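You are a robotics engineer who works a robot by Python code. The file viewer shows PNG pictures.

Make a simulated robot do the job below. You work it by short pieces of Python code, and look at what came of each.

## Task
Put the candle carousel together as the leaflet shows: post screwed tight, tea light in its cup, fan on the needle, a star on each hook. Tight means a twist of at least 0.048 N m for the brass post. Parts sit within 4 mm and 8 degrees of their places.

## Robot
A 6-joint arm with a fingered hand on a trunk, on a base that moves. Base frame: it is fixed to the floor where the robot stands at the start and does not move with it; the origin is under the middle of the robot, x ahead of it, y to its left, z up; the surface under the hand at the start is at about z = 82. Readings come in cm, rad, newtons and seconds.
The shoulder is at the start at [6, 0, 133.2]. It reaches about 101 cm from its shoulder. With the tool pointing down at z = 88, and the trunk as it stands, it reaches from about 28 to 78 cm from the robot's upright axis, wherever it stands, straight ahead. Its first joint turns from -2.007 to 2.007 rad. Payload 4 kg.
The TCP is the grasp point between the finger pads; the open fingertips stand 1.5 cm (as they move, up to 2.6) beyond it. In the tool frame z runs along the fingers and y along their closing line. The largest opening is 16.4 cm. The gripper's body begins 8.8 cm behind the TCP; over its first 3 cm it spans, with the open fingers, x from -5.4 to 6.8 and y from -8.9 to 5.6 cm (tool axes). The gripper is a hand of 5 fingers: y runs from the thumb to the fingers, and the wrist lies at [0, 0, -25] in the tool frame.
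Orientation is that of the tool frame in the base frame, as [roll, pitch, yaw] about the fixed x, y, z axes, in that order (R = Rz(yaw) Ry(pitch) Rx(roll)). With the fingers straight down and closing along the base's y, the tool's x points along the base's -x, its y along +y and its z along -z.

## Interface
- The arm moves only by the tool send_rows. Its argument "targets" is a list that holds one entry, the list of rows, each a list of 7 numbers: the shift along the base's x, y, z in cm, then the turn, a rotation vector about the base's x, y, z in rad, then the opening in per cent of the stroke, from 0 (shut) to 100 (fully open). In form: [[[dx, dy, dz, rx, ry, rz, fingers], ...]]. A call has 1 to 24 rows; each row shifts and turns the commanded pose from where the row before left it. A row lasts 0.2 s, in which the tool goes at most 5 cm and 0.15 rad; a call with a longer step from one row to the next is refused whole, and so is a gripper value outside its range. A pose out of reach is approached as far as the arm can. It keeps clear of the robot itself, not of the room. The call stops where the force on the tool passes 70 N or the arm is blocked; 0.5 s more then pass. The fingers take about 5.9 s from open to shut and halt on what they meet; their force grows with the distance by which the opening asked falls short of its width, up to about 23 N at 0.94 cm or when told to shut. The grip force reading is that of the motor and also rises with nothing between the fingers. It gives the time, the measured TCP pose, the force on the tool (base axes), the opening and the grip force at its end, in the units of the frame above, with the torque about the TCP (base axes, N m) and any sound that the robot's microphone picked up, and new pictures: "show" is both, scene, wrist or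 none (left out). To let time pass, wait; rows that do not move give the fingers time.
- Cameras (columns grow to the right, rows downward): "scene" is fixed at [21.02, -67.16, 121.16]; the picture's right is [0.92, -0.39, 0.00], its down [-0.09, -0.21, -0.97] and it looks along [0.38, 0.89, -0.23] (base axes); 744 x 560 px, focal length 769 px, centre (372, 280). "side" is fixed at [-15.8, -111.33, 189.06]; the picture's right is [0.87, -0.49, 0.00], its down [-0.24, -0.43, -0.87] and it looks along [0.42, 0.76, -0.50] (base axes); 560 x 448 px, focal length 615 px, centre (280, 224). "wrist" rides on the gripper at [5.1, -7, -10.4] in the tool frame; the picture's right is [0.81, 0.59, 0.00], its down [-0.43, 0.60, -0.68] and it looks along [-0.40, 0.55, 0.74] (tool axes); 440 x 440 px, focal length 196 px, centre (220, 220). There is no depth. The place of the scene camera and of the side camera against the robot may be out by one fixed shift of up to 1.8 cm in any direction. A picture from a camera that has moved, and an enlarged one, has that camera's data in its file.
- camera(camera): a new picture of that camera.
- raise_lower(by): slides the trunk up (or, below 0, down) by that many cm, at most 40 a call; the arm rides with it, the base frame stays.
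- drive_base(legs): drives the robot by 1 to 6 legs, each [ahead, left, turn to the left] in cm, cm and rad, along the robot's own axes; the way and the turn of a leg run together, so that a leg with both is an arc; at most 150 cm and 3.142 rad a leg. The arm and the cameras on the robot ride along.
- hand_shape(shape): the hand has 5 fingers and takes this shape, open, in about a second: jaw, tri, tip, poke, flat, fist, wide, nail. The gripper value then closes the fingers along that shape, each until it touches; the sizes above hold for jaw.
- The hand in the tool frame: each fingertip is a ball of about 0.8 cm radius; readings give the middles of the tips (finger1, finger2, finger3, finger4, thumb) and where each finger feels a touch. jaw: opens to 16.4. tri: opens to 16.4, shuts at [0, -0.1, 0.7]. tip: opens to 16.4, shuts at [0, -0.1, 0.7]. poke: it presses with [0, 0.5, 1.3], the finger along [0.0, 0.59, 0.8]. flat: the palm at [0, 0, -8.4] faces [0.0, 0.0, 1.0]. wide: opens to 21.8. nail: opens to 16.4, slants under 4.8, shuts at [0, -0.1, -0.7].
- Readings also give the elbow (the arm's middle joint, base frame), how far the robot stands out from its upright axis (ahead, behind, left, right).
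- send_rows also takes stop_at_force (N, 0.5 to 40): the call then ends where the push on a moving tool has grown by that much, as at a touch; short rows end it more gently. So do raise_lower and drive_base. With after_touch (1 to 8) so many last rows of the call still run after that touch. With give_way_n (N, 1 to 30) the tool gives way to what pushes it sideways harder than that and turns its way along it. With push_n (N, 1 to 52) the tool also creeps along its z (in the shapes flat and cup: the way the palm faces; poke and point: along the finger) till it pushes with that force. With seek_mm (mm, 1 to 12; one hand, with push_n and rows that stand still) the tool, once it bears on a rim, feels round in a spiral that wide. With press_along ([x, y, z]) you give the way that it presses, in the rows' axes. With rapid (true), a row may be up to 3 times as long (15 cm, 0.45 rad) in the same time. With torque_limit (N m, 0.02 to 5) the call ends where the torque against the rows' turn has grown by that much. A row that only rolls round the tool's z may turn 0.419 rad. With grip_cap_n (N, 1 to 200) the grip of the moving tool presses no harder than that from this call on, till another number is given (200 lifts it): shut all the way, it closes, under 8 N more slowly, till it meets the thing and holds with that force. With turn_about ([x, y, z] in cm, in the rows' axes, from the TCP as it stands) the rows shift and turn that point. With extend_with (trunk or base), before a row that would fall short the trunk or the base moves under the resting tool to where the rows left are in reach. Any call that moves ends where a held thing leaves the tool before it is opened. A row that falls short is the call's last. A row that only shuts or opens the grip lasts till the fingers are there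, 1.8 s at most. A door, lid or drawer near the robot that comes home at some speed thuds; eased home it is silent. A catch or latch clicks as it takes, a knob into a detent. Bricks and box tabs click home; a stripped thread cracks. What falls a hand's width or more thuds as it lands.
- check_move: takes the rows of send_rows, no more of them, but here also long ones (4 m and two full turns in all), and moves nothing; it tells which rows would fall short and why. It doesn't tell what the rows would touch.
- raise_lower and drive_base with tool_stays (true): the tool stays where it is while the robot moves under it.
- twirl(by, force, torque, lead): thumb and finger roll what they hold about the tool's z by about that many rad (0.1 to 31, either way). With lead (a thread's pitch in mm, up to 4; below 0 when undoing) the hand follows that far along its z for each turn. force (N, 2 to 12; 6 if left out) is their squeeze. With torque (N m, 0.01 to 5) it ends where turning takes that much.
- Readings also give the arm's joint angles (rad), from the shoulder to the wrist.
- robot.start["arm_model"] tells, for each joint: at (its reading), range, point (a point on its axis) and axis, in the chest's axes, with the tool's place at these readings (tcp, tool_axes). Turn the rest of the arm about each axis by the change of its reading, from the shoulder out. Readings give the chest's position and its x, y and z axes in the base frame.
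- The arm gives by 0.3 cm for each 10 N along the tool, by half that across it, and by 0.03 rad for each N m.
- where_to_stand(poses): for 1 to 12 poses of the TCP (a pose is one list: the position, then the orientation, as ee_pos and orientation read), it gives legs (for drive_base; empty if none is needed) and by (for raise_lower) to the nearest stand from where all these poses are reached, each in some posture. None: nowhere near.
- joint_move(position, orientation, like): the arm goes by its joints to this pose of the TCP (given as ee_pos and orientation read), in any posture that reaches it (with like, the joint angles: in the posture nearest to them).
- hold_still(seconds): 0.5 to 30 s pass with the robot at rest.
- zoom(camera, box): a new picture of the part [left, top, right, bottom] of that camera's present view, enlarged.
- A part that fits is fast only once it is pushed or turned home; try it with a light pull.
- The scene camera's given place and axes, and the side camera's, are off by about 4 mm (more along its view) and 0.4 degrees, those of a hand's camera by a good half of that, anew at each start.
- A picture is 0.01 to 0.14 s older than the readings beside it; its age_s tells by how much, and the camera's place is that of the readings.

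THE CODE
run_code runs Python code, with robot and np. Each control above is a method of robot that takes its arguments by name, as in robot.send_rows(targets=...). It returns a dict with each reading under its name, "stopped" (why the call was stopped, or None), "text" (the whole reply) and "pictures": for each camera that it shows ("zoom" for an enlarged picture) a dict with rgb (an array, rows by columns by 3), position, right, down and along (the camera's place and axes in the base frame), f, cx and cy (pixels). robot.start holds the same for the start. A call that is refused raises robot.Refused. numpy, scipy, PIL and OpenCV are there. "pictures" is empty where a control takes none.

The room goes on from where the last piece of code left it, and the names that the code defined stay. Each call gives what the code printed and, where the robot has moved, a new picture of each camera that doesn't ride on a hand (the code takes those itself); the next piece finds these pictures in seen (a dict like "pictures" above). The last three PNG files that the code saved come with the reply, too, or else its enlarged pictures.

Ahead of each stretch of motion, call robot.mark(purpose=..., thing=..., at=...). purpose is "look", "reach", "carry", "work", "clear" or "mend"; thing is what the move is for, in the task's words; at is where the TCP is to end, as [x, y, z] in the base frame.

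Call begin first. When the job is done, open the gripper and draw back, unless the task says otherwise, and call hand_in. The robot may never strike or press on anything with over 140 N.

Request:
begin()

```text
The code runs in /workdir/runs/start0.
time_s: 0.0
ee_pos: [50.6, -4.95, 111.94]
orientation: [3.141, 0.0, 3.141]
contact_force: [0.1, 0.1, 0.2]
wrist_torque: [0.02, -0.04, 0.0]
opening: 16.4
grip_force: 0.2
shape: jaw
fingertips: [[8.54, -2.76, 0.68], [5.37, 7.29, 0.71], [-5.31, 7.31, 0.68], [-8.44, -2.78, 0.71], [0.02, -9.03, 0.61]]
joint angles: [0.112, 0.34, 0.0, 2.089, 0.0, 0.71, -1.682]
elbow: [21.51, -1.71, 165.15]
trunk travel left (down, up): [-86.0, 13.0]
robot x, y, heading: [-0.12, 0.41, 0.003]
stands out: [60.3, 30.8, 30.8, 30.8]
chest position: [0.16, 0.1, 133.0]
chest axes: [[1.0, 0.0, -0.0012], [0.0, 1.0, -0.0007], [0.0012, 0.0007, 1.0]]
at 0 s; pictures: scene, side
```

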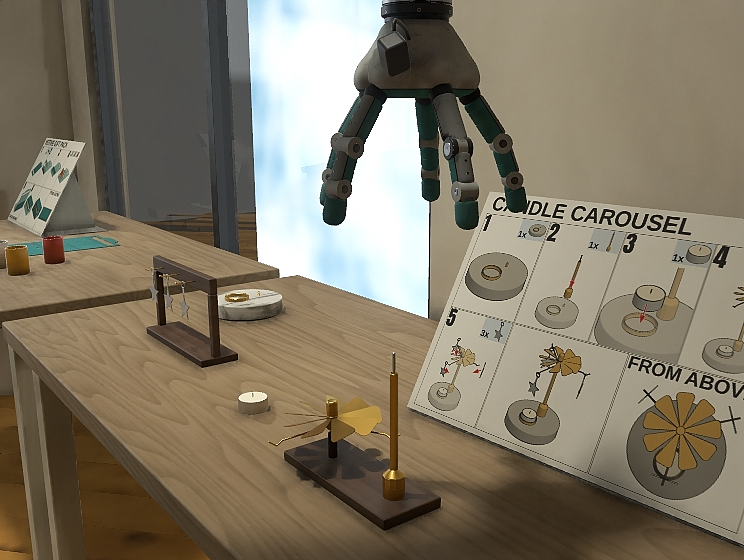

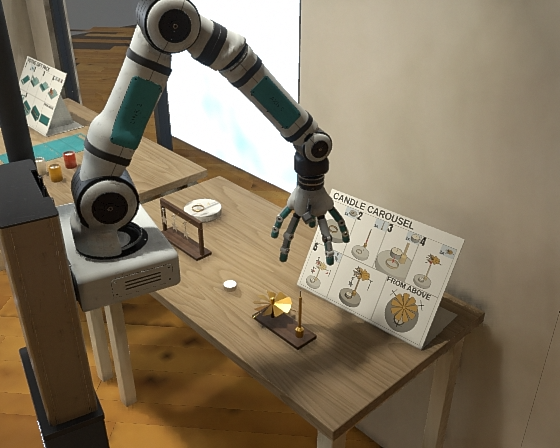

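```python
from PIL import Image
import json
def save(p,name):
    Image.fromarray(np.asarray(p['rgb']).astype(np.uint8)).save(name)
print(robot.start.keys())
print(robot.start['arm_model'])
for k,p in robot.start['pictures'].items(): print(k,{a:b for a,b in p.items() if a!='rgb'})
z=robot.zoom(camera='scene',box=[400,180,744,540]); print(z['text']); save(z['pictures']['zoom'],'a.png')
z=robot.zoom(camera='side',box=[290,180,470,360]); save(z['pictures']['zoom'],'b.png')
z=robot.camera(camera='wrist'); save(z['pictures']['wrist'],'c.png')
```

```text
dict_keys(['stopped', 'text', 'time_s', 'ee_pos', 'orientation', 'contact_force', 'wrist_torque', 'opening', 'grip_force', 'shape', 'fingertips', 'joint angles', 'elbow', 'trunk travel left (down, up)', 'robot x, y, heading', 'stands out', 'chest position', 'chest axes', 'pictures', 'arm_model'])
{'at': [0.11135, 0.34086, 0.0, 2.08986, -0.00017, 0.7107, -1.68215], 'range': [[-1.95477, 1.95477], [-0.31416, 2.70526], [0.0, 0.0], [0.03491, 2.56563], [-2.86234, 2.86234], [-1.41372, 1.41372], [-3.00197, 3.00197]], 'point': [[5.85, -0.08, -9.96], [5.83, -0.09, 0.04], [9.34, -0.49, 10.02], [21.16, -1.83, 32.0], [32.49, -3.09, 24.76], [50.35, -5.07, 3.95], [50.36, -5.07, -3.05]], 'axis': [[0.0012, 0.0007, -1.0], [0.1112, 0.9938, 0.0008], [0.0, 0.0, 0.0], [0.1112, 0.9938, 0.0008], [0.6494, -0.0721, -0.757], [0.1111, 0.9938, 0.0008], [0.0014, 0.0006, -1.0]], 'slides': [False, False, False, False, False, False, False], 'tcp': [50.38, -5.06, -21.05], 'tool_axes': [[-1.0, -0.0001, -0.0014], [-0.0001, 1.0, 0.0006], [0.0014, 0.0006, -1.0]]}
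scene {'position': array([ 21.02, -67.16, 121.16]), 'right': array([ 0.9193, -0.3935,  0.    ]), 'down': array([-0.0908, -0.2122, -0.973 ]), 'along': array([ 0.3829,  0.8945, -0.2308]), 'f': 769.3, 'cx': 372.0, 'cy': 280.0, 'age_s': 0.113}
wrist {'position': array([ 45.75, -12.01, 122.38]), 'right': array([-0.8097,  0.5868,  0.0013]), 'down': array([0.4329, 0.5958, 0.6765]), 'along': array([ 0.3962,  0.5482, -0.7364]), 'f': 196.2, 'cx': 220.0, 'cy': 220.0, 'age_s': 0.116}
side {'position': array([ -15.8 , -111.33,  189.06]), 'right': array([ 0.8728, -0.4882,  0.    ]), 'down': array([-0.2431, -0.4346, -0.8672]), 'along': array([ 0.4233,  0.7569, -0.498 ]), 'f': 615.4, 'cx': 280.0, 'cy': 224.0, 'age_s': 0.097}
1.56 times; it has an f, cx and cy of its own
at 0 s; pictures: a.png, b.png, c.png
```

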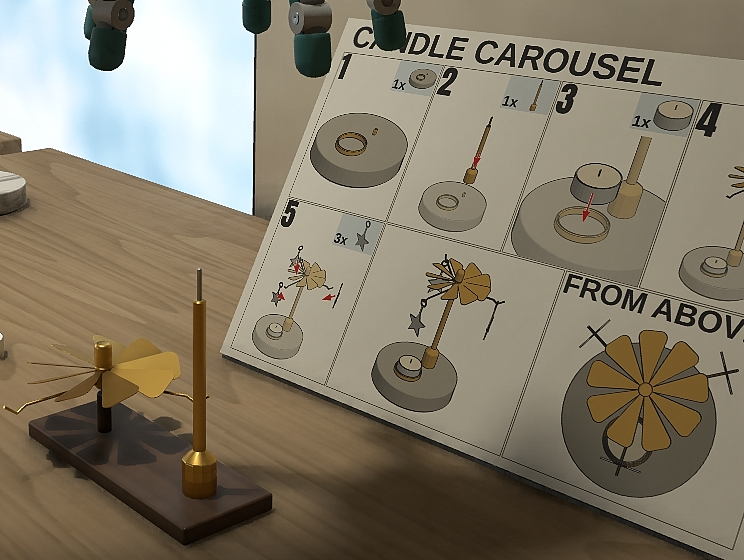

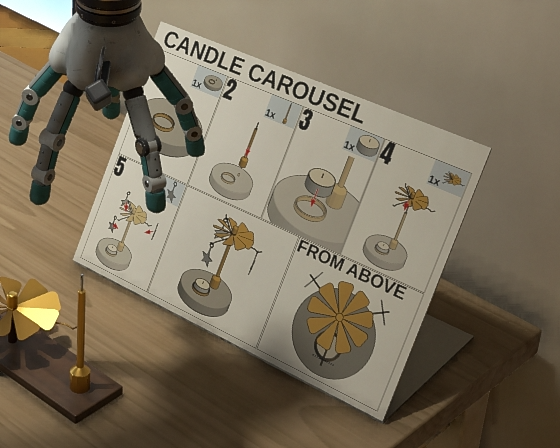

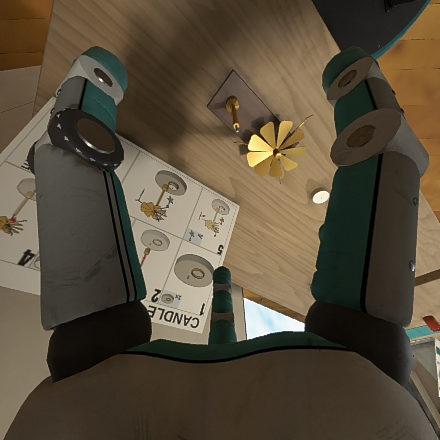

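```python
Z={}
def zm(cam,box,name):
    z=robot.zoom(camera=cam,box=box); p=z['pictures']['zoom']; Z[name]=p; save(p,name+'.png'); print(name,p['rgb'].shape,p['f'],p['cx'],p['cy']); return p
zm('scene',[130,240,290,370],'s_rack')
zm('scene',[260,345,460,540],'s_fan')
zm('scene',[200,265,300,340],'s_base')
```

```text
s_rack (560, 744, 3) 3313.9 1069.8 172.3
s_fan (560, 744, 3) 2209.3 406.5 -186.7
s_base (560, 744, 3) 5723.5 1279.7 112.6
at 0 s; pictures: s_rack.png, s_fan.png, s_base.png
```

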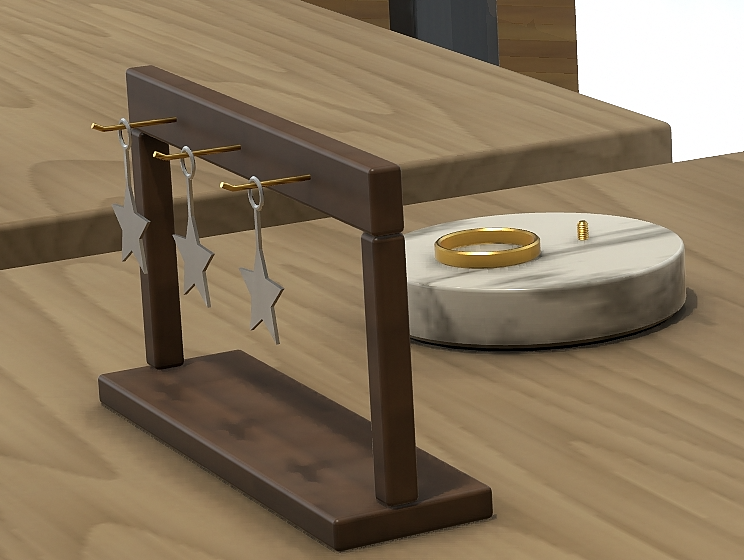

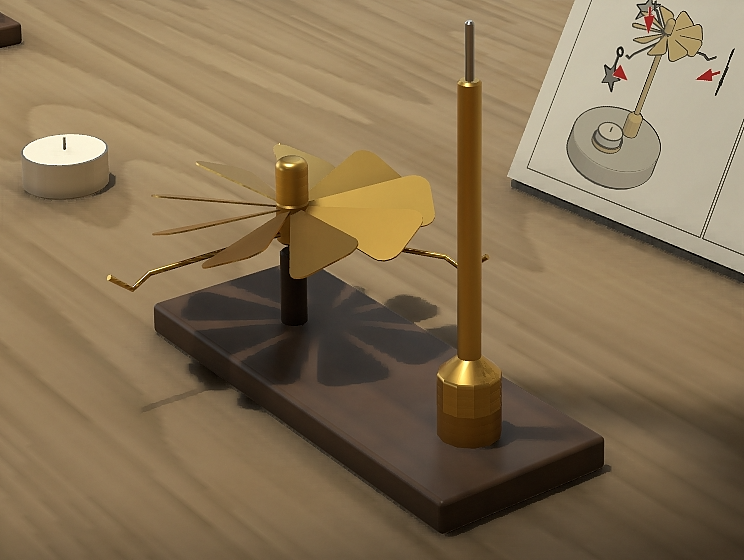

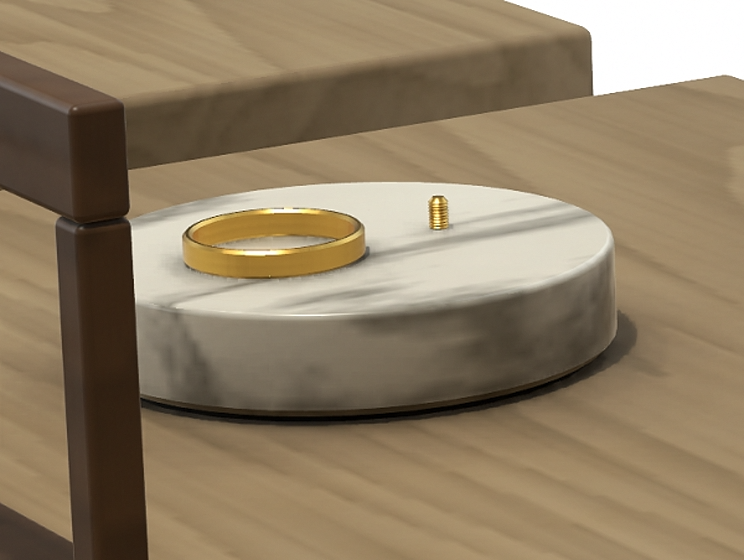

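```python
zm('side',[145,185,240,265],'d_rack')
zm('side',[235,275,330,355],'d_fan')
zm('wrist',[200,60,340,210],'w_fan')
```

```text
d_rack (448, 560, 3) 3446.4 770.0 218.4
d_fan (448, 560, 3) 3446.4 266.0 -285.6
w_fan (440, 440, 3) 575.4 73.3 469.3
at 0 s; pictures: d_rack.png, d_fan.png, w_fan.png
```

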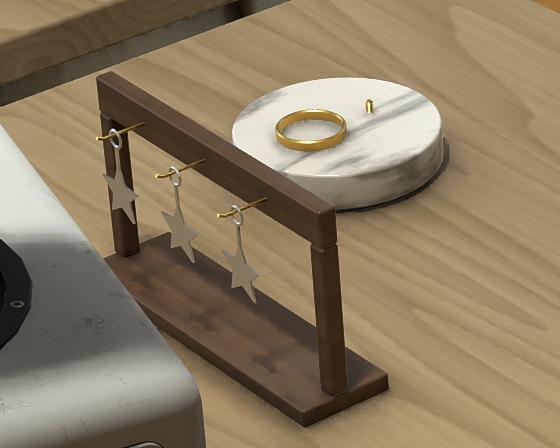

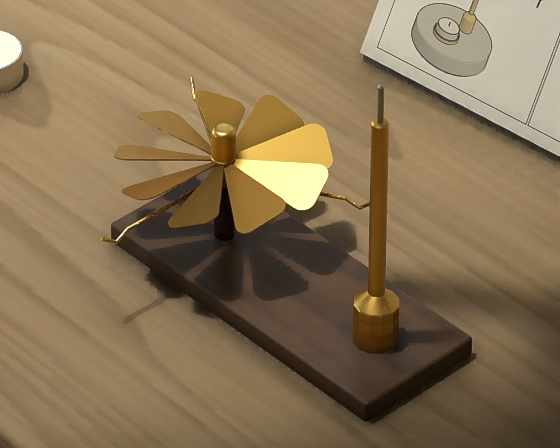

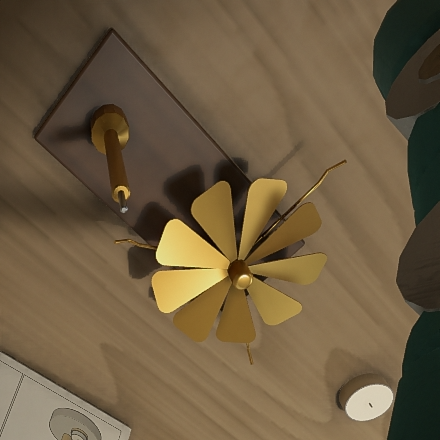

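```python
zm('scene',[410,300,530,420],'l5')
zm('scene',[490,330,620,455],'l6')
zm('scene',[610,370,744,510],'l7')
```

```text
l5 (560, 744, 3) 3590.0 -85.3 -93.3
l6 (560, 744, 3) 3446.4 -447.8 -224.0
l7 (560, 744, 3) 3077.2 -744.0 -360.0
at 0 s; pictures: l5.png, l6.png, l7.png
```

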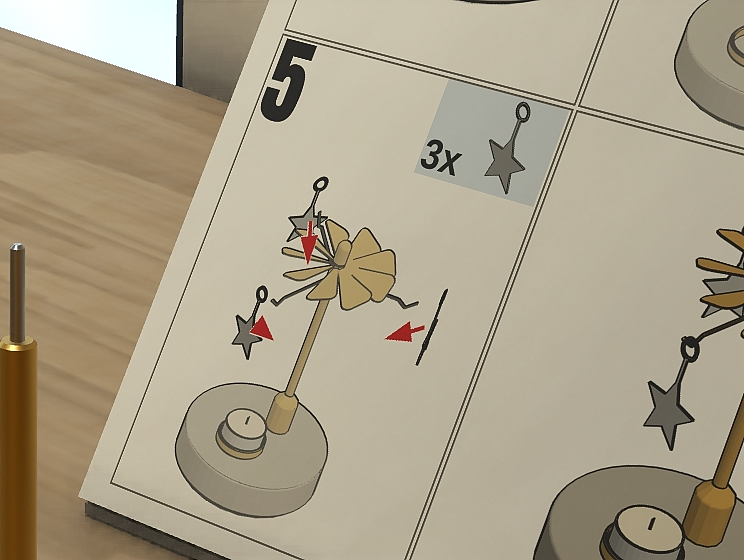

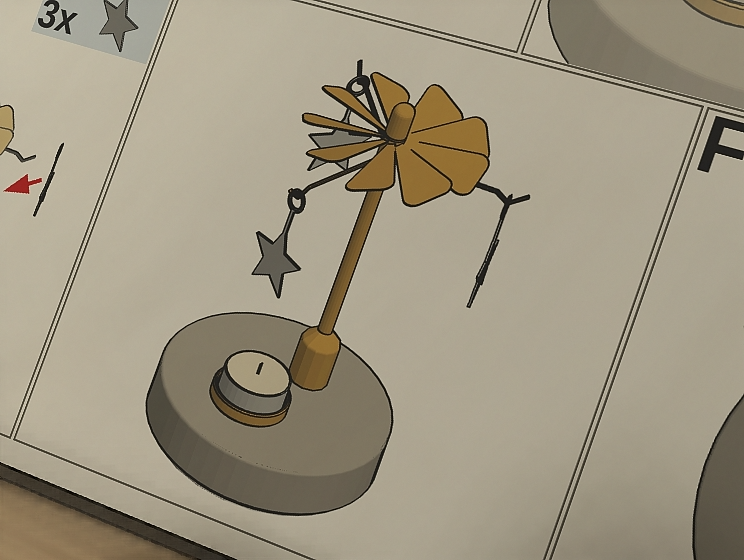

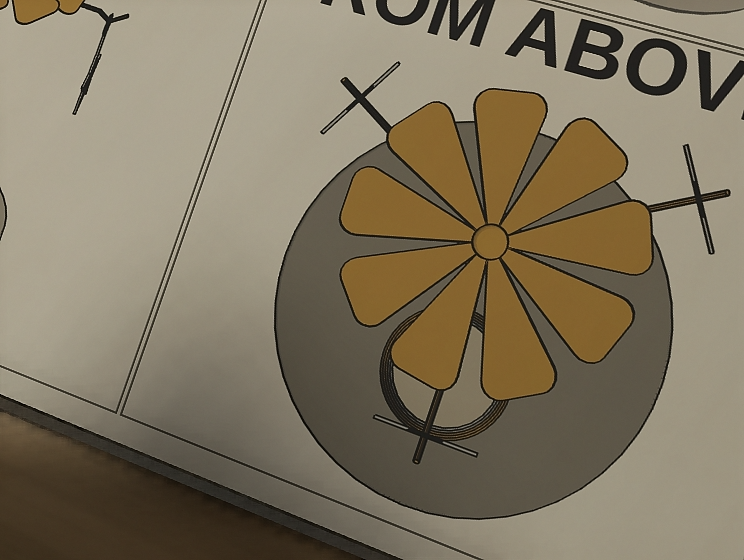

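```python
from scipy.spatial.transform import Rotation as Rot
from scipy.optimize import least_squares
from PIL import ImageDraw
np.set_printoptions(precision=3,suppress=True,linewidth=150)
def ray(p,uv):
    d=np.array(p['along'])+np.array(p['right'])*(uv[0]-p['cx'])/p['f']+np.array(p['down'])*(uv[1]-p['cy'])/p['f']
    return np.array(p['position'],float),d/np.linalg.norm(d)
def proj(p,X):
    v=np.array(X,float)-p['position']; z=v@p['along']
    return np.stack([p['cx']+p['f']*(v@p['right'])/z,p['cy']+p['f']*(v@p['down'])/z],-1)
def tri(obs):
    A=np.zeros((3,3));b=np.zeros(3);rs=[]
    for p,uv in obs:
        o,d=ray(p,uv);M=np.eye(3)-np.outer(d,d);A+=M;b+=M@o;rs.append((o,M))
    X=np.linalg.solve(A,b)
    return X,[round(float(np.linalg.norm(M@(X-o))),2) for o,M in rs]
def onz(p,uv,z):
    o,d=ray(p,uv);return o+d*(z-o[2])/d[2]
print('needle',tri([(Z['s_fan'],(469,21)),(Z['d_fan'],(380.5,86))]),tri([(Z['s_fan'],(469,21)),(Z['w_fan'],(124,210))]),tri([(Z['d_fan'],(380.5,86)),(Z['w_fan'],(124,210))]))
print('fan top',tri([(Z['s_fan'],(291,158)),(Z['d_fan'],(223.5,127))]),tri([(Z['s_fan'],(291,158)),(Z['w_fan'],(243,281))]),tri([(Z['d_fan'],(223.5,127)),(Z['w_fan'],(243,281))]))
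print('hook',tri([(Z['s_fan'],(108,277)),(Z['d_fan'],(101,239))]),tri([(Z['s_fan'],(108,277)),(Z['w_fan'],(346,161))]))
print('stud',tri([(Z['s_base'],(438,197)),(Z['d_rack'],(369,100))]))
for a,b in [((92,125),(97,138)),((154,154),(156,176)),((221,185),(218,215))]:
    print('peg',tri([(Z['s_rack'],a),(Z['d_rack'],b)]))
r=robot.start
def pose(r): return np.array(r['ee_pos']),Rot.from_euler('xyz',r['orientation']).as_matrix()
def tips(r):
    t,R=pose(r); return np.array(r['fingertips'])@R.T+t
def overlay(p,pts,name,rad=None,scale=1):
    im=Image.fromarray(np.asarray(p['rgb']).astype(np.uint8)); 
    if scale!=1: im=im.resize((im.width*scale,im.height*scale),Image.BICUBIC)
    d=ImageDraw.Draw(im)
    for X in pts:
        u=proj(p,X)*scale; rr=2 if rad is None else rad*p['f']/((np.array(X)-p['position'])@p['along'])*scale
        d.ellipse([u[0]-rr,u[1]-rr,u[0]+rr,u[1]+rr],outline='red')
    im.save(name)
p=zm('scene',[310,130,540,250],'s_hand0'); overlay(p,tips(r),'s_hand0.png',0.8)
p=zm('side',[265,195,360,275],'d_hand0'); overlay(p,tips(r),'d_hand0.png',0.8)
print(tips(r))
```

```text
needle (array([50.2  , -4.022, 97.578]), [0.09, 0.09]) (array([49.377, -4.491, 97.885]), [0.64, 0.64]) (array([49.133, -4.668, 98.404]), [0.49, 0.49])
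fan top (array([47.892,  6.753, 89.095]), [0.0, 0.0]) (array([46.822,  5.542, 89.86 ]), [0.61, 0.61]) (array([46.517,  4.926, 90.984]), [0.38, 0.38])
hook (array([40.206,  4.899, 86.486]), [0.07, 0.07]) (array([39.289,  3.861, 87.278]), [0.6, 0.6])
stud (array([57.382, 72.601, 85.101]), [0.09, 0.09])
peg (array([35.369, 59.962, 94.059]), [0.21, 0.21])
peg (array([36.8  , 54.126, 94.026]), [0.18, 0.18])
peg (array([38.245, 48.265, 94.02 ]), [0.17, 0.17])
s_hand0 (560, 744, 3) 2488.5 200.6 571.1
d_hand0 (448, 560, 3) 3446.4 98.0 162.4
[[ 42.058  -7.705 111.258]
 [ 45.234   2.344 111.234]
 [ 55.914   2.357 111.264]
 [ 59.038  -7.735 111.228]
 [ 50.575 -13.98  111.325]]
at 0 s; pictures: s_hand0.png, d_hand0.png
```

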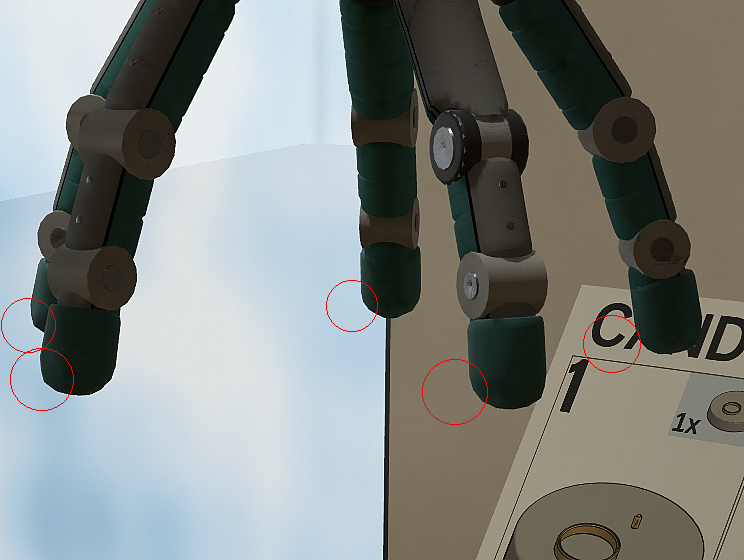

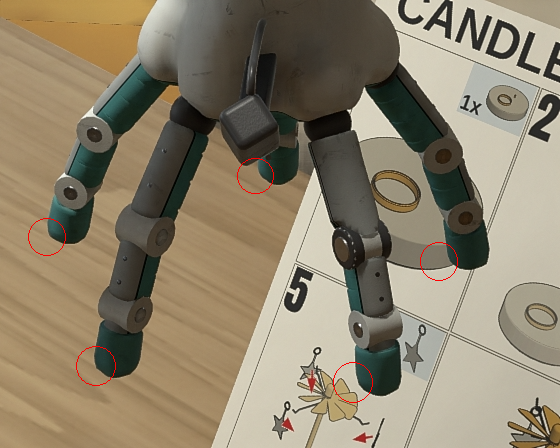

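```python
S0=robot.start['pictures']['scene'];D0=robot.start['pictures']['side'];W0=robot.start['pictures']['wrist']
for uv in [(2,322),(299,276),(205,558)]: print('table s',onz(S0,uv,82.3))
for uv in [(333,432),(485,314),(218,176)]: print('table d',onz(D0,uv,82.3))
for uv in [(127,402),(102,376)]: print('leg d',onz(D0,uv,0))
def zat(cam,X,name,k=6):
    P={'scene':S0,'side':D0}.get(cam)
    if P is None: P=robot.camera(camera='wrist')['pictures']['wrist']
    h,w=P['rgb'].shape[:2]; u=proj(P,X); hw,hh=w/k/2,h/k/2
    u[0]=np.clip(u[0],hw,w-hw);u[1]=np.clip(u[1],hh,h-hh)
    return zm(cam,[float(u[0]-hw),float(u[1]-hh),float(u[0]+hw),float(u[1]+hh)],name)
zat('scene',[39,50,91.5],'s_star',12)
zat('side',[39,50,91.5],'d_star',14)
zat('scene',[50.2,-4,85],'s_foot',10)
```

```text
table s [12.233 79.587 82.3  ]
table s [71.999 93.441 82.3  ]
table s [31.063 -6.893 82.3  ]
table d [ 40.38  -34.683  82.3  ]
table d [100.13 -20.65  82.3 ]
table d [72.099 97.046 82.3  ]
leg d [18.534 78.674  0.   ]
leg d [13.614 98.588  0.   ]
s_star (560, 744, 3) 9224.9 2673.2 95.9
d_star (448, 560, 3) 8616.1 1654.8 172.2
s_foot (560, 744, 3) 7692.9 172.0 -1656.0
at 0 s; pictures: s_star.png, d_star.png, s_foot.png
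```

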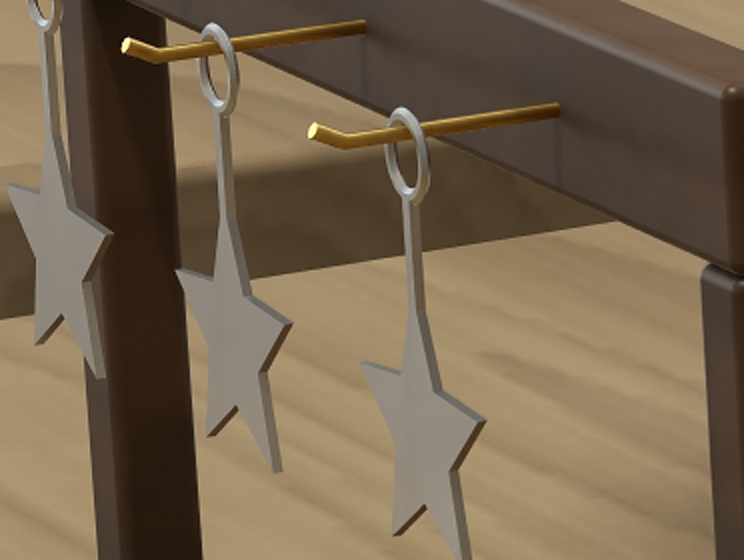

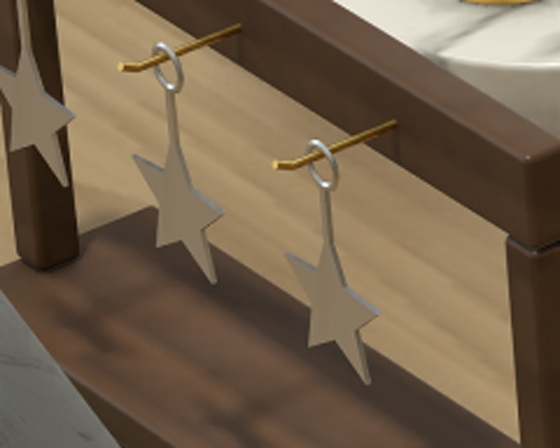

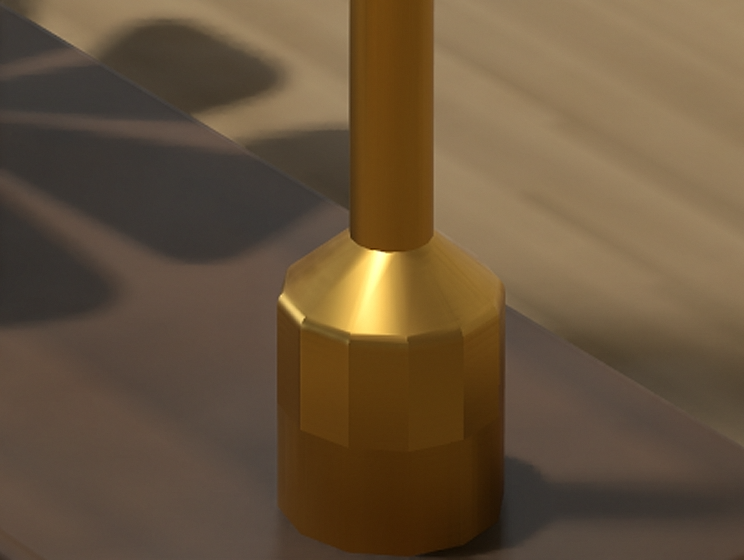

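```python
zat('scene',[47.9,6.7,87.5],'s_fan2',4.5)
zat('side',[47.9,6.7,87.5],'d_fan2',9)
zat('wrist',[46.7,7.2,87.2],'w_fan2',4.5)
```

```text
s_fan2 (560, 744, 3) 3460.3 551.0 -322.1
d_fan2 (448, 560, 3) 5536.4 347.5 -482.2
w_fan2 (440, 440, 3) 882.5 -30.6 506.4
at 0 s; pictures: s_fan2.png, d_fan2.png, w_fan2.png
```

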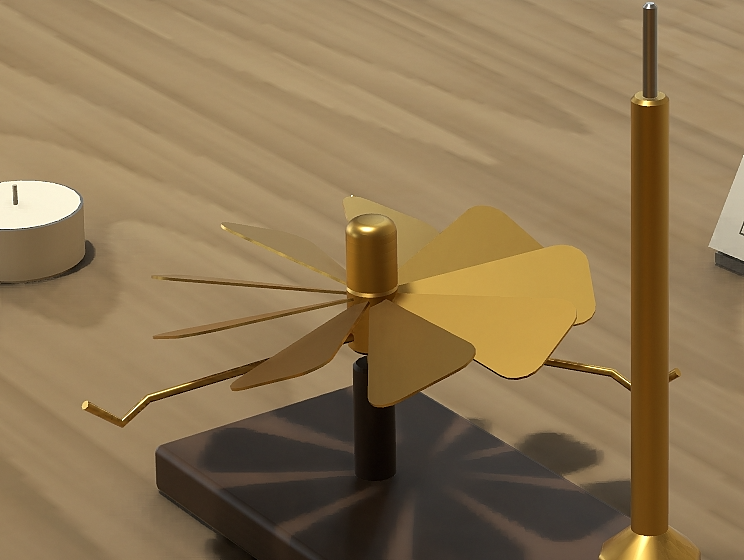

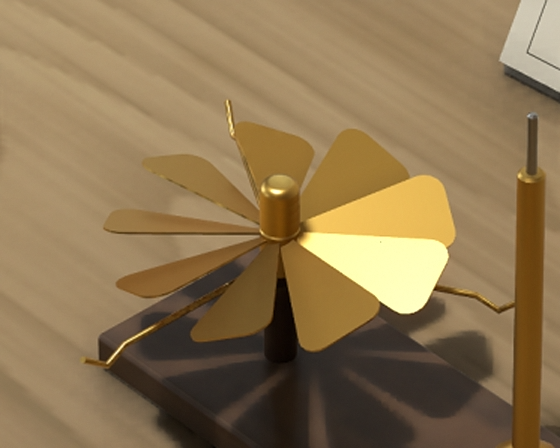

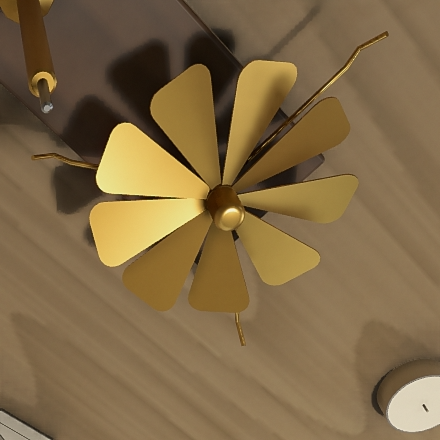

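```python
zat('scene',[50.2,-4,96],'s_ndl',10)
zat('side',[50.2,-4,96],'d_ndl',14)
zat('wrist',[49,-3.6,92],'w_ndl',6)
```

```text
s_ndl (560, 744, 3) 7692.9 166.0 -602.0
d_ndl (448, 560, 3) 8616.1 -8.4 -774.2
w_ndl (440, 440, 3) 1175.8 125.9 808.1
at 0 s; pictures: s_ndl.png, d_ndl.png, w_ndl.png
```

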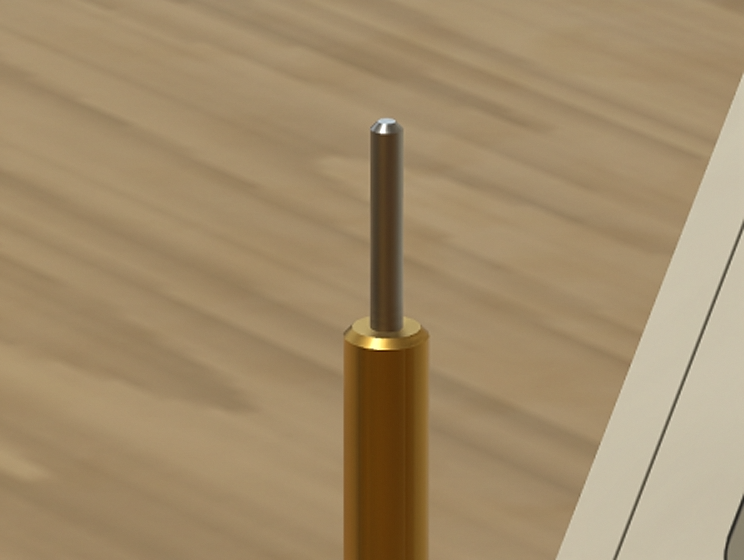

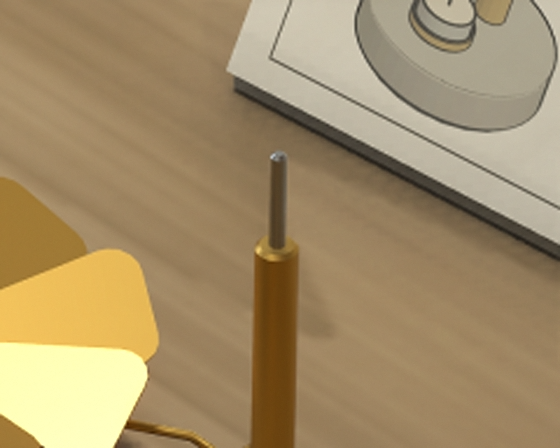

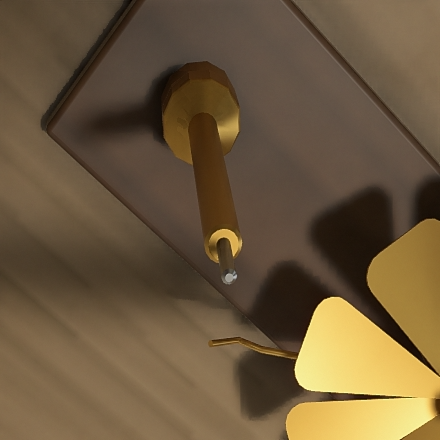

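```python
X,_=tri([(S0,(253,396)),(D0,(230,284))]);print(X,_)
zat('scene',X,'s_tea',10)
zat('side',X,'d_tea',14)
zat('wrist',X+[-1.2,.4,-.4],'w_tea',10)
```

```text
[43.874 25.67  83.223] [0.04, 0.04]
s_tea (560, 744, 3) 7692.9 1559.0 -878.0
d_tea (448, 560, 3) 8616.1 981.4 -617.4
w_tea (440, 440, 3) 1961.5 -777.0 437.0
at 0 s; pictures: s_tea.png, d_tea.png, w_tea.png
```

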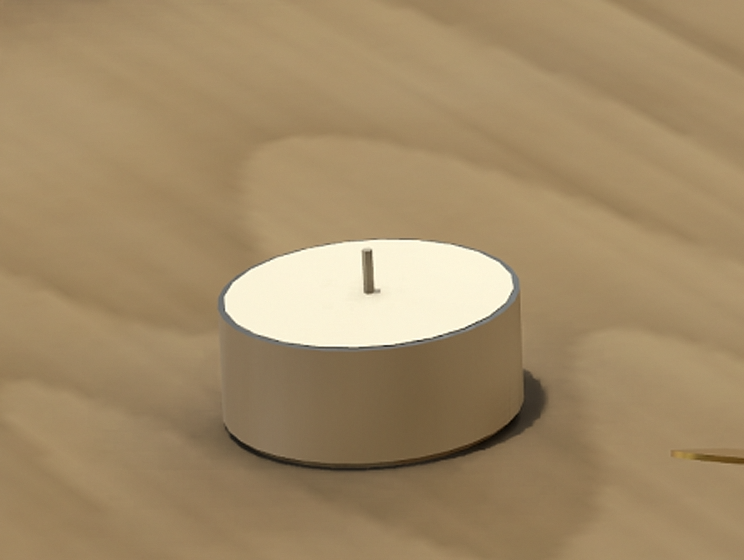

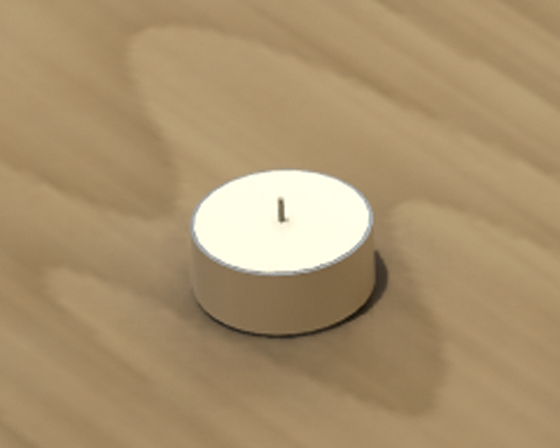

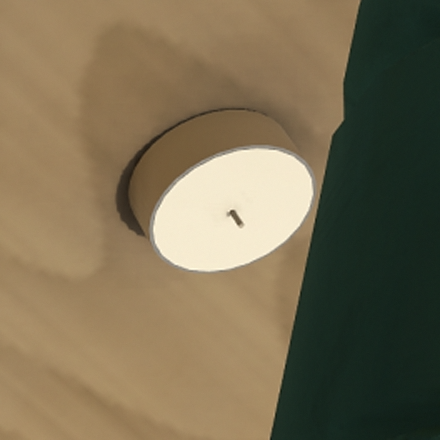

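```python
OBS=[] # (pic name, point name, uv, sigma px)
def ob(pic,sig=1.5,**kw):
    for k,v in kw.items(): OBS.append((pic,k,np.array(v,float),sig))
ob('s_ndl',needle=(386.5,121),shoulder=(386.5,327)); ob('d_ndl',needle=(278.5,154),shoulder=(276.5,245),leaf=(227,71)); ob('w_ndl',1,needle=(229.5,277.5),shoulder=(223.5,245),hookB=(209,343))
ob('s_tea',wick=(367,250),wick0=(369,291)); ob('d_tea',wick=(281,198),wick0=(282,221)); ob('w_tea',wick=(240.5,225),wick0=(231.5,212))
ob('s_fan2',hookA=(85,404.5),valA=(123,423),kneeA=(147,398),hookB=(679,372),hookC=(351.5,195),leaf=(708,246))
ob('d_fan2',hookA=(84,361),valA=(107,364),kneeA=(123,346),hookC=(227.5,101),valB=(499,308))
ob('w_fan2',1,hookA=(387.5,34),hookC=(243,345),hookB=(33,157.5))
ob('s_base',stud=(438,197)); ob('d_rack',stud=(369,100))
ob('s_star',2,peg1=(313,131),peg2=(126,46),root1=(558,109),root2=(365,26),s1L=(361,362),s1R=(483,421),s1BL=(394,535),s2L=(176,269),s2R=(289,324),s2BL=(208,436),s2BR=(277,472))
ob('d_star',2,peg1=(276,165),peg2=(121,67),root1=(396,124),root2=(241,28),s1L=(286,253),s1R=(377,316),s1BL=(309,347),s2L=(133,155),s2R=(223,215),s2BL=(157,246),s2BR=(213,283))
ob('s_rack',peg3=(92,125));ob('d_rack',peg3=(97,138))
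KNOWN={}
T0=tips(robot.start); c0=np.array(robot.start['ee_pos'])
for i in range(5):
    v=T0[i]-c0; v[2]=0; KNOWN['tip%d'%i]=(T0[i]+0.3*v/np.linalg.norm(v),0.15)
ob('s_hand0',3,tip0=(79,363),tip2=(390,292),tip3=(669,325),tip4=(507,375))
ob('d_hand0',3,tip0=(116,357),tip1=(68,226),tip2=(279,166),tip3=(469,250),tip4=(378,375))
PRI={}
def corr(p,kind,c,extra=None):
    q=dict(p); B=np.array([p['right'],p['down'],p['along']]).T
    U,_,Vt=np.linalg.svd(B);B=U@Vt
    o={'s':3,'d':9,'w':15}[kind]
    pos=np.array(p['position'])+B@c[o:o+3]+(c[:3] if kind!='w' else 0)
    B=B@Rot.from_rotvec(c[o+3:o+6]).as_matrix()
    if extra is not None:
        pos=pos+extra[:3];B=Rot.from_rotvec(extra[3:]).as_matrix()@B
    q['position']=pos;q['right'],q['down'],q['along']=B.T
    return q
SIG=np.array([1,1,1]+[.25,.25,.5,.005,.005,.005]*2+[.15,.15,.25,.003,.003,.003])
def BA(verbose=True):
    global CAL,PT,EX
    names=sorted({o[1] for o in OBS}); names=[n for n in names if len({o[0] for o in OBS if o[1]==n})>=2 or n in KNOWN]
    X0=[KNOWN[n][0] if n in KNOWN else tri([(Z[o[0]],o[2]) for o in OBS if o[1]==n])[0] for n in names]
    idx={n:i for i,n in enumerate(names)}
    oo=[o for o in OBS if o[1] in idx]; pics=sorted({o[0] for o in oo})
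    key=lambda n: tuple(np.round(Z[n]['position'],2))
    wk=sorted({key(n) for n in pics if n[0]=='w'}); nw=len(wk)
    def res(x):
        c=x[:21];E=x[21:21+6*nw].reshape(-1,6);X=x[21+6*nw:].reshape(-1,3)
        P={n:corr(Z[n],n[0],c,E[wk.index(key(n))] if n[0]=='w' else None) for n in pics}
        r=[(proj(P[o[0]],X[idx[o[1]]])-o[2])/o[3] for o in oo]
        r+=[c/SIG,(E/np.array([.03]*3+[.001]*3)).ravel()]+[(X[idx[n]]-k[0])/k[1] for n,k in KNOWN.items() if n in idx]
        D={n:X[i] for n,i in idx.items()}
        r+=[np.atleast_1d(f(D)) for f in PRI.values()]
        return np.concatenate(r)
    s=least_squares(res,np.concatenate([np.zeros(21+6*nw),np.ravel(X0)]),x_scale='jac',loss='soft_l1',f_scale=2)
    CAL=s.x[:21];EX={k:s.x[21+6*i:27+6*i] for i,k in enumerate(wk)};X=s.x[21+6*nw:].reshape(-1,3);PT={n:X[i] for n,i in idx.items()}
    sd=np.sqrt(np.diag(np.linalg.pinv(s.jac.T@s.jac)))[21+6*nw:].reshape(-1,3)
    print('cost',s.cost,'cal',CAL)
    if verbose:
        for n in names: print(n,PT[n],sd[idx[n]])
    for i,o in enumerate(oo):
        if np.abs(s.fun[2*i:2*i+2]).max()>2: print('  big',o[0],o[1],s.fun[2*i:2*i+2]*o[3])
PRI['vert']=lambda D:(D['needle']-D['shoulder'])[:2]/0.02
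PRI['pegs']=lambda D:np.array([D['peg1'][2]-D['peg2'][2],D['peg3'][2]-D['peg2'][2],D['root1'][2]-D['root2'][2]])/0.02
BA()
def C(n): return corr(Z[n],n[0],CAL,EX.get(tuple(np.round(Z[n]['position'],2))) if n[0]=='w' else None)
```

```text
cost 9.912101378507025 cal [-0.749  0.723 -0.441 -0.133  0.122  0.542  0.003 -0.001  0.005  0.079 -0.072 -0.484 -0.002 -0.    -0.001  0.002 -0.084  0.124  0.    -0.002 -0.001]
hookA [38.836  4.192 86.992] [0.124 0.19  0.204]
hookB [51.723  0.387 86.983] [0.123 0.17  0.197]
hookC [48.516 13.336 87.085] [0.13  0.247 0.219]
kneeA [40.362  4.558 86.697] [0.137 0.25  0.224]
leaf [60.303 16.587 82.474] [0.213 0.373 0.308]
needle [48.872 -4.213 97.632] [0.104 0.145 0.134]
peg1 [37.076 47.597 94.164] [0.176 0.508 0.272]
peg2 [35.653 53.442 94.164] [0.187 0.537 0.273]
peg3 [34.234 59.389 94.166] [0.205 0.585 0.275]
root1 [40.211 48.356 93.971] [0.176 0.521 0.275]
root2 [38.796 54.192 93.971] [0.185 0.551 0.276]
s1BL [37.948 48.978 88.511] [0.179 0.531 0.301]
s1L [37.788 49.626 90.647] [0.18  0.533 0.29 ]
s1R [38.676 46.184 90.611] [0.174 0.508 0.281]
s2BL [36.541 54.909 88.492] [0.191 0.582 0.319]
s2BR [37.086 52.734 88.486] [0.187 0.563 0.312]
s2L [36.36  55.487 90.653] [0.192 0.583 0.308]
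s2R [37.252 51.997 90.627] [0.185 0.553 0.298]
shoulder [48.873 -4.213 95.612] [0.105 0.145 0.143]
stud [55.814 71.297 85.537] [0.282 0.888 0.428]
tip0 [ 41.847  -7.8   111.317] [0.102 0.129 0.095]
tip1 [ 45.145   2.532 111.225] [0.125 0.137 0.122]
tip2 [ 56.052   2.576 111.239] [0.106 0.131 0.097]
tip3 [ 59.324  -7.811 111.278] [0.11  0.126 0.096]
tip4 [ 50.487 -14.207 111.349] [0.105 0.129 0.095]
valA [39.813  4.603 86.182] [0.138 0.251 0.228]
wick [42.541 25.05  84.099] [0.14  0.33  0.261]
wick0 [42.547 25.063 83.53 ] [0.141 0.331 0.265]
at 0 s; pictures: none, as the robot has not moved
```

```python
robot.mark(purpose='reach',thing='brass post',at=[48.87,-4.21,94.3])
r=robot.hand_shape(shape='tip'); print(r['text'])
LAST=r
p=zm('scene',[270,60,580,290],'s_hand1'); overlay(C('s_hand1'),tips(r),'s_hand1.png',0.8)
p=zm('side',[255,175,375,275],'d_hand1'); overlay(C('d_hand1'),tips(r),'d_hand1.png',0.8)
def wr(name,scale=2):
    p=robot.camera(camera='wrist')['pictures']['wrist'];Z[name]=p
    Image.fromarray(p['rgb']).resize((440*scale,440*scale),Image.BICUBIC).save(name+'.png');return p
wr('w_1')
```

```text
time_s: 0.9
ee_pos: [50.58, -4.92, 111.96]
orientation: [-3.14, 0.0, 3.141]
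contact_force: [0.2, 0.8, 0.0]
wrist_torque: [0.04, -0.03, 0.01]
opening: 16.4
grip_force: 0.0
shape: tip
fingertips: [[11.05, -3.56, -0.95], [5.37, 7.29, 0.71], [-5.31, 7.31, 0.68], [-10.95, -3.62, -0.89], [0.02, -9.03, 0.61]]
joint angles: [0.11, 0.34, 0.0, 2.089, -0.002, 0.712, -1.681]
elbow: [21.51, -1.71, 165.15]
trunk travel left (down, up): [-86.0, 13.0]
robot x, y, heading: [-0.12, 0.41, 0.003]
stands out: [63.0, 30.8, 30.8, 30.8]
chest position: [0.16, 0.1, 133.0]
chest axes: [[1.0, 0.0, -0.0013], [0.0, 1.0, -0.0007], [0.0013, 0.0007, 1.0]]
s_hand1 (560, 744, 3) 1846.3 244.8 532.0
d_hand1 (448, 560, 3) 2757.1 123.2 219.5
at 1 s; pictures: scene, side, s_hand1.png, d_hand1.png, w_1.png
```

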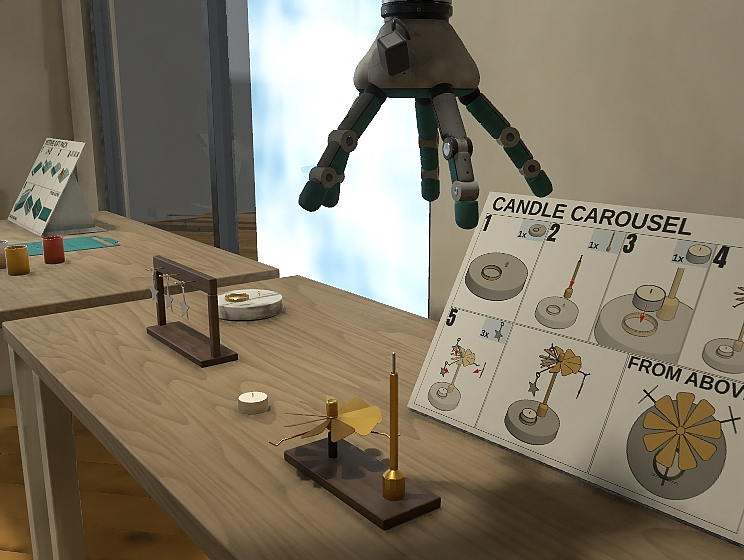

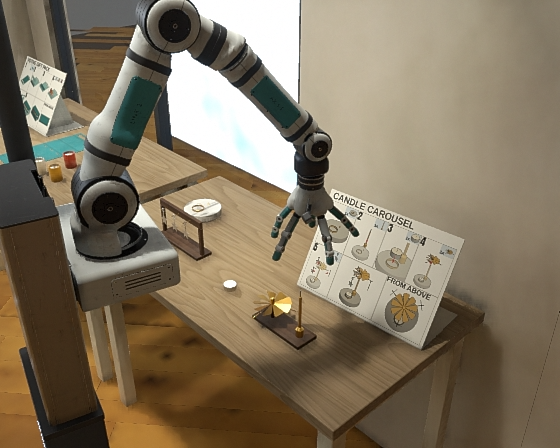

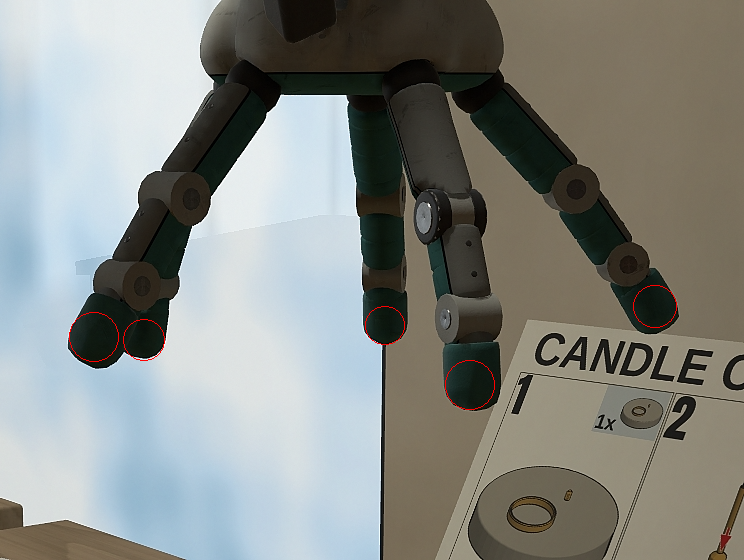

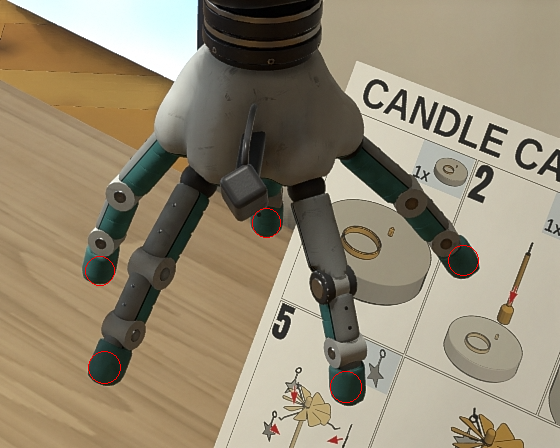

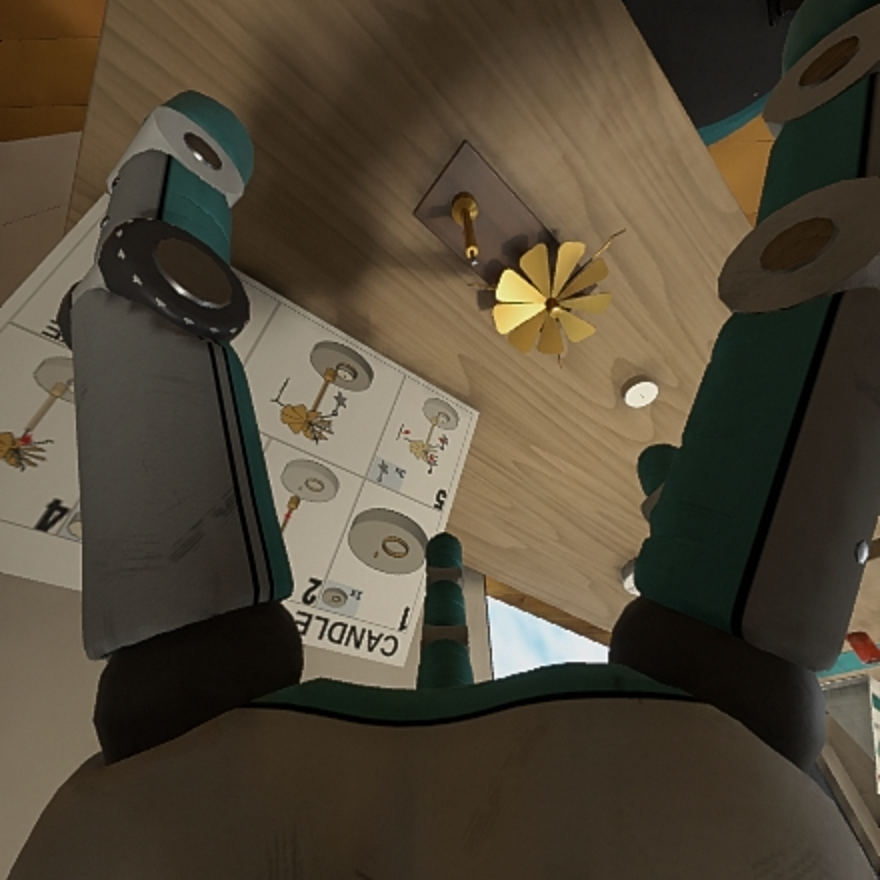

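```python
def RD(yaw_deg): # tool straight down; 0 = start orientation
    return Rot.from_euler('z',yaw_deg,degrees=True).as_matrix()@np.diag([-1.,1,-1])
GR=100.
def pct(cm): return float(np.clip(cm/16.4*100,0,100))
def brief(r):
    keys=['time_s','ee_pos','orientation','contact_force','wrist_torque','opening','grip_force','fingertips','joint angles']
    skip=('elbow','trunk travel','stands out','chest axes','shape')
    print('\n'.join(l for l in r['text'].split('\n') if not l.startswith(skip)))
    if r['stopped']: print('STOPPED',r['stopped'])
def mkrows(pos,R=None,g=None,n=None,via=None,v=3.5,w=0.11,start=None,gramp=False,ease=True):
    t0,R0=pose(LAST) if start is None else start
    R=R0 if R is None else R
    g=GR if g is None else g
    P=np.array([t0]+([] if via is None else [np.array(a,float) for a in via])+[np.array(pos,float)])
    for _ in range(4 if len(P)>2 else 0): # round the corners
        Q=[P[0]]
        for i in range(len(P)-1):
            if i>0: Q.append(.75*P[i]+.25*P[i+1])
            if i<len(P)-2: Q.append(.25*P[i]+.75*P[i+1])
        P=np.array(Q+[P[-1]])
    s=np.r_[0,np.cumsum(np.linalg.norm(np.diff(P,axis=0),axis=1))]
    rv=Rot.from_matrix(R@R0.T).as_rotvec()
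    if n is None: n=int(max(2,np.ceil(s[-1]/v),np.ceil(np.linalg.norm(rv)/w)))
    k=(np.arange(n)+.5)/n; wv=np.minimum(1,np.minimum(k,1-k)/0.22) if ease else np.ones(n); u=np.r_[0,np.cumsum(wv)]/wv.sum()
    pts=np.stack([np.interp(u*s[-1],s,P[:,i]) for i in range(3)],1)
    return [[*map(float,pts[i+1]-pts[i]),*map(float,rv*(u[i+1]-u[i])),float(GR+(g-GR)*(i+1)/n if gramp else g)] for i in range(n)]
def send(rows,quiet=False,**kw):
    global LAST,GR
    for i in range(0,len(rows),24):
        r=robot.send_rows(targets=[rows[i:i+24]],**kw); LAST=r; GR=rows[i:i+24][-1][6]
        if r['stopped']: break
    if not quiet or r['stopped']: brief(r)
    return r
def go(pos,R=None,g=None,n=None,via=None,v=3.5,w=0.11,gramp=False,ease=True,**kw):
    return send(mkrows(pos,R,g,n,via,v,w,None,gramp,ease),**kw)
r=go([48.87,-4.21,100.3],RD(0),pct(3.2),n=23)
wr('w_2')
zat('wrist',[48.87,-4.21,94],'w_ndl2',3)
zat('scene',[50,-4,100],'s_2',4)
```

```text
time_s: 8.9
ee_pos: [48.82, -4.14, 100.24]
orientation: [-3.14, 0.0, 3.141]
contact_force: [-0.3, -0.4, -0.1]
wrist_torque: [0.04, -0.01, 0.01]
opening: 3.19
grip_force: 0.1
fingertips: [[11.24, -3.69, -1.12], [1.36, 1.93, 0.59], [-1.31, 1.84, 0.65], [-11.3, -3.72, -1.03], [0.05, -2.44, 0.67]]
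joint angles: [0.099, 0.578, 0.0, 2.136, -0.002, 0.428, -1.669]
joints allow a turn about the tool's z of: [4.712, -1.222]
robot x, y, heading: [-0.12, 0.41, 0.003]
chest position: [0.18, 0.1, 133.0]
w_ndl2 (440, 440, 3) 588.3 219.3 379.9
s_2 (560, 744, 3) 3077.2 296.0 86.8
at 9 s; pictures: scene, side, w_2.png, w_ndl2.png, s_2.png
```

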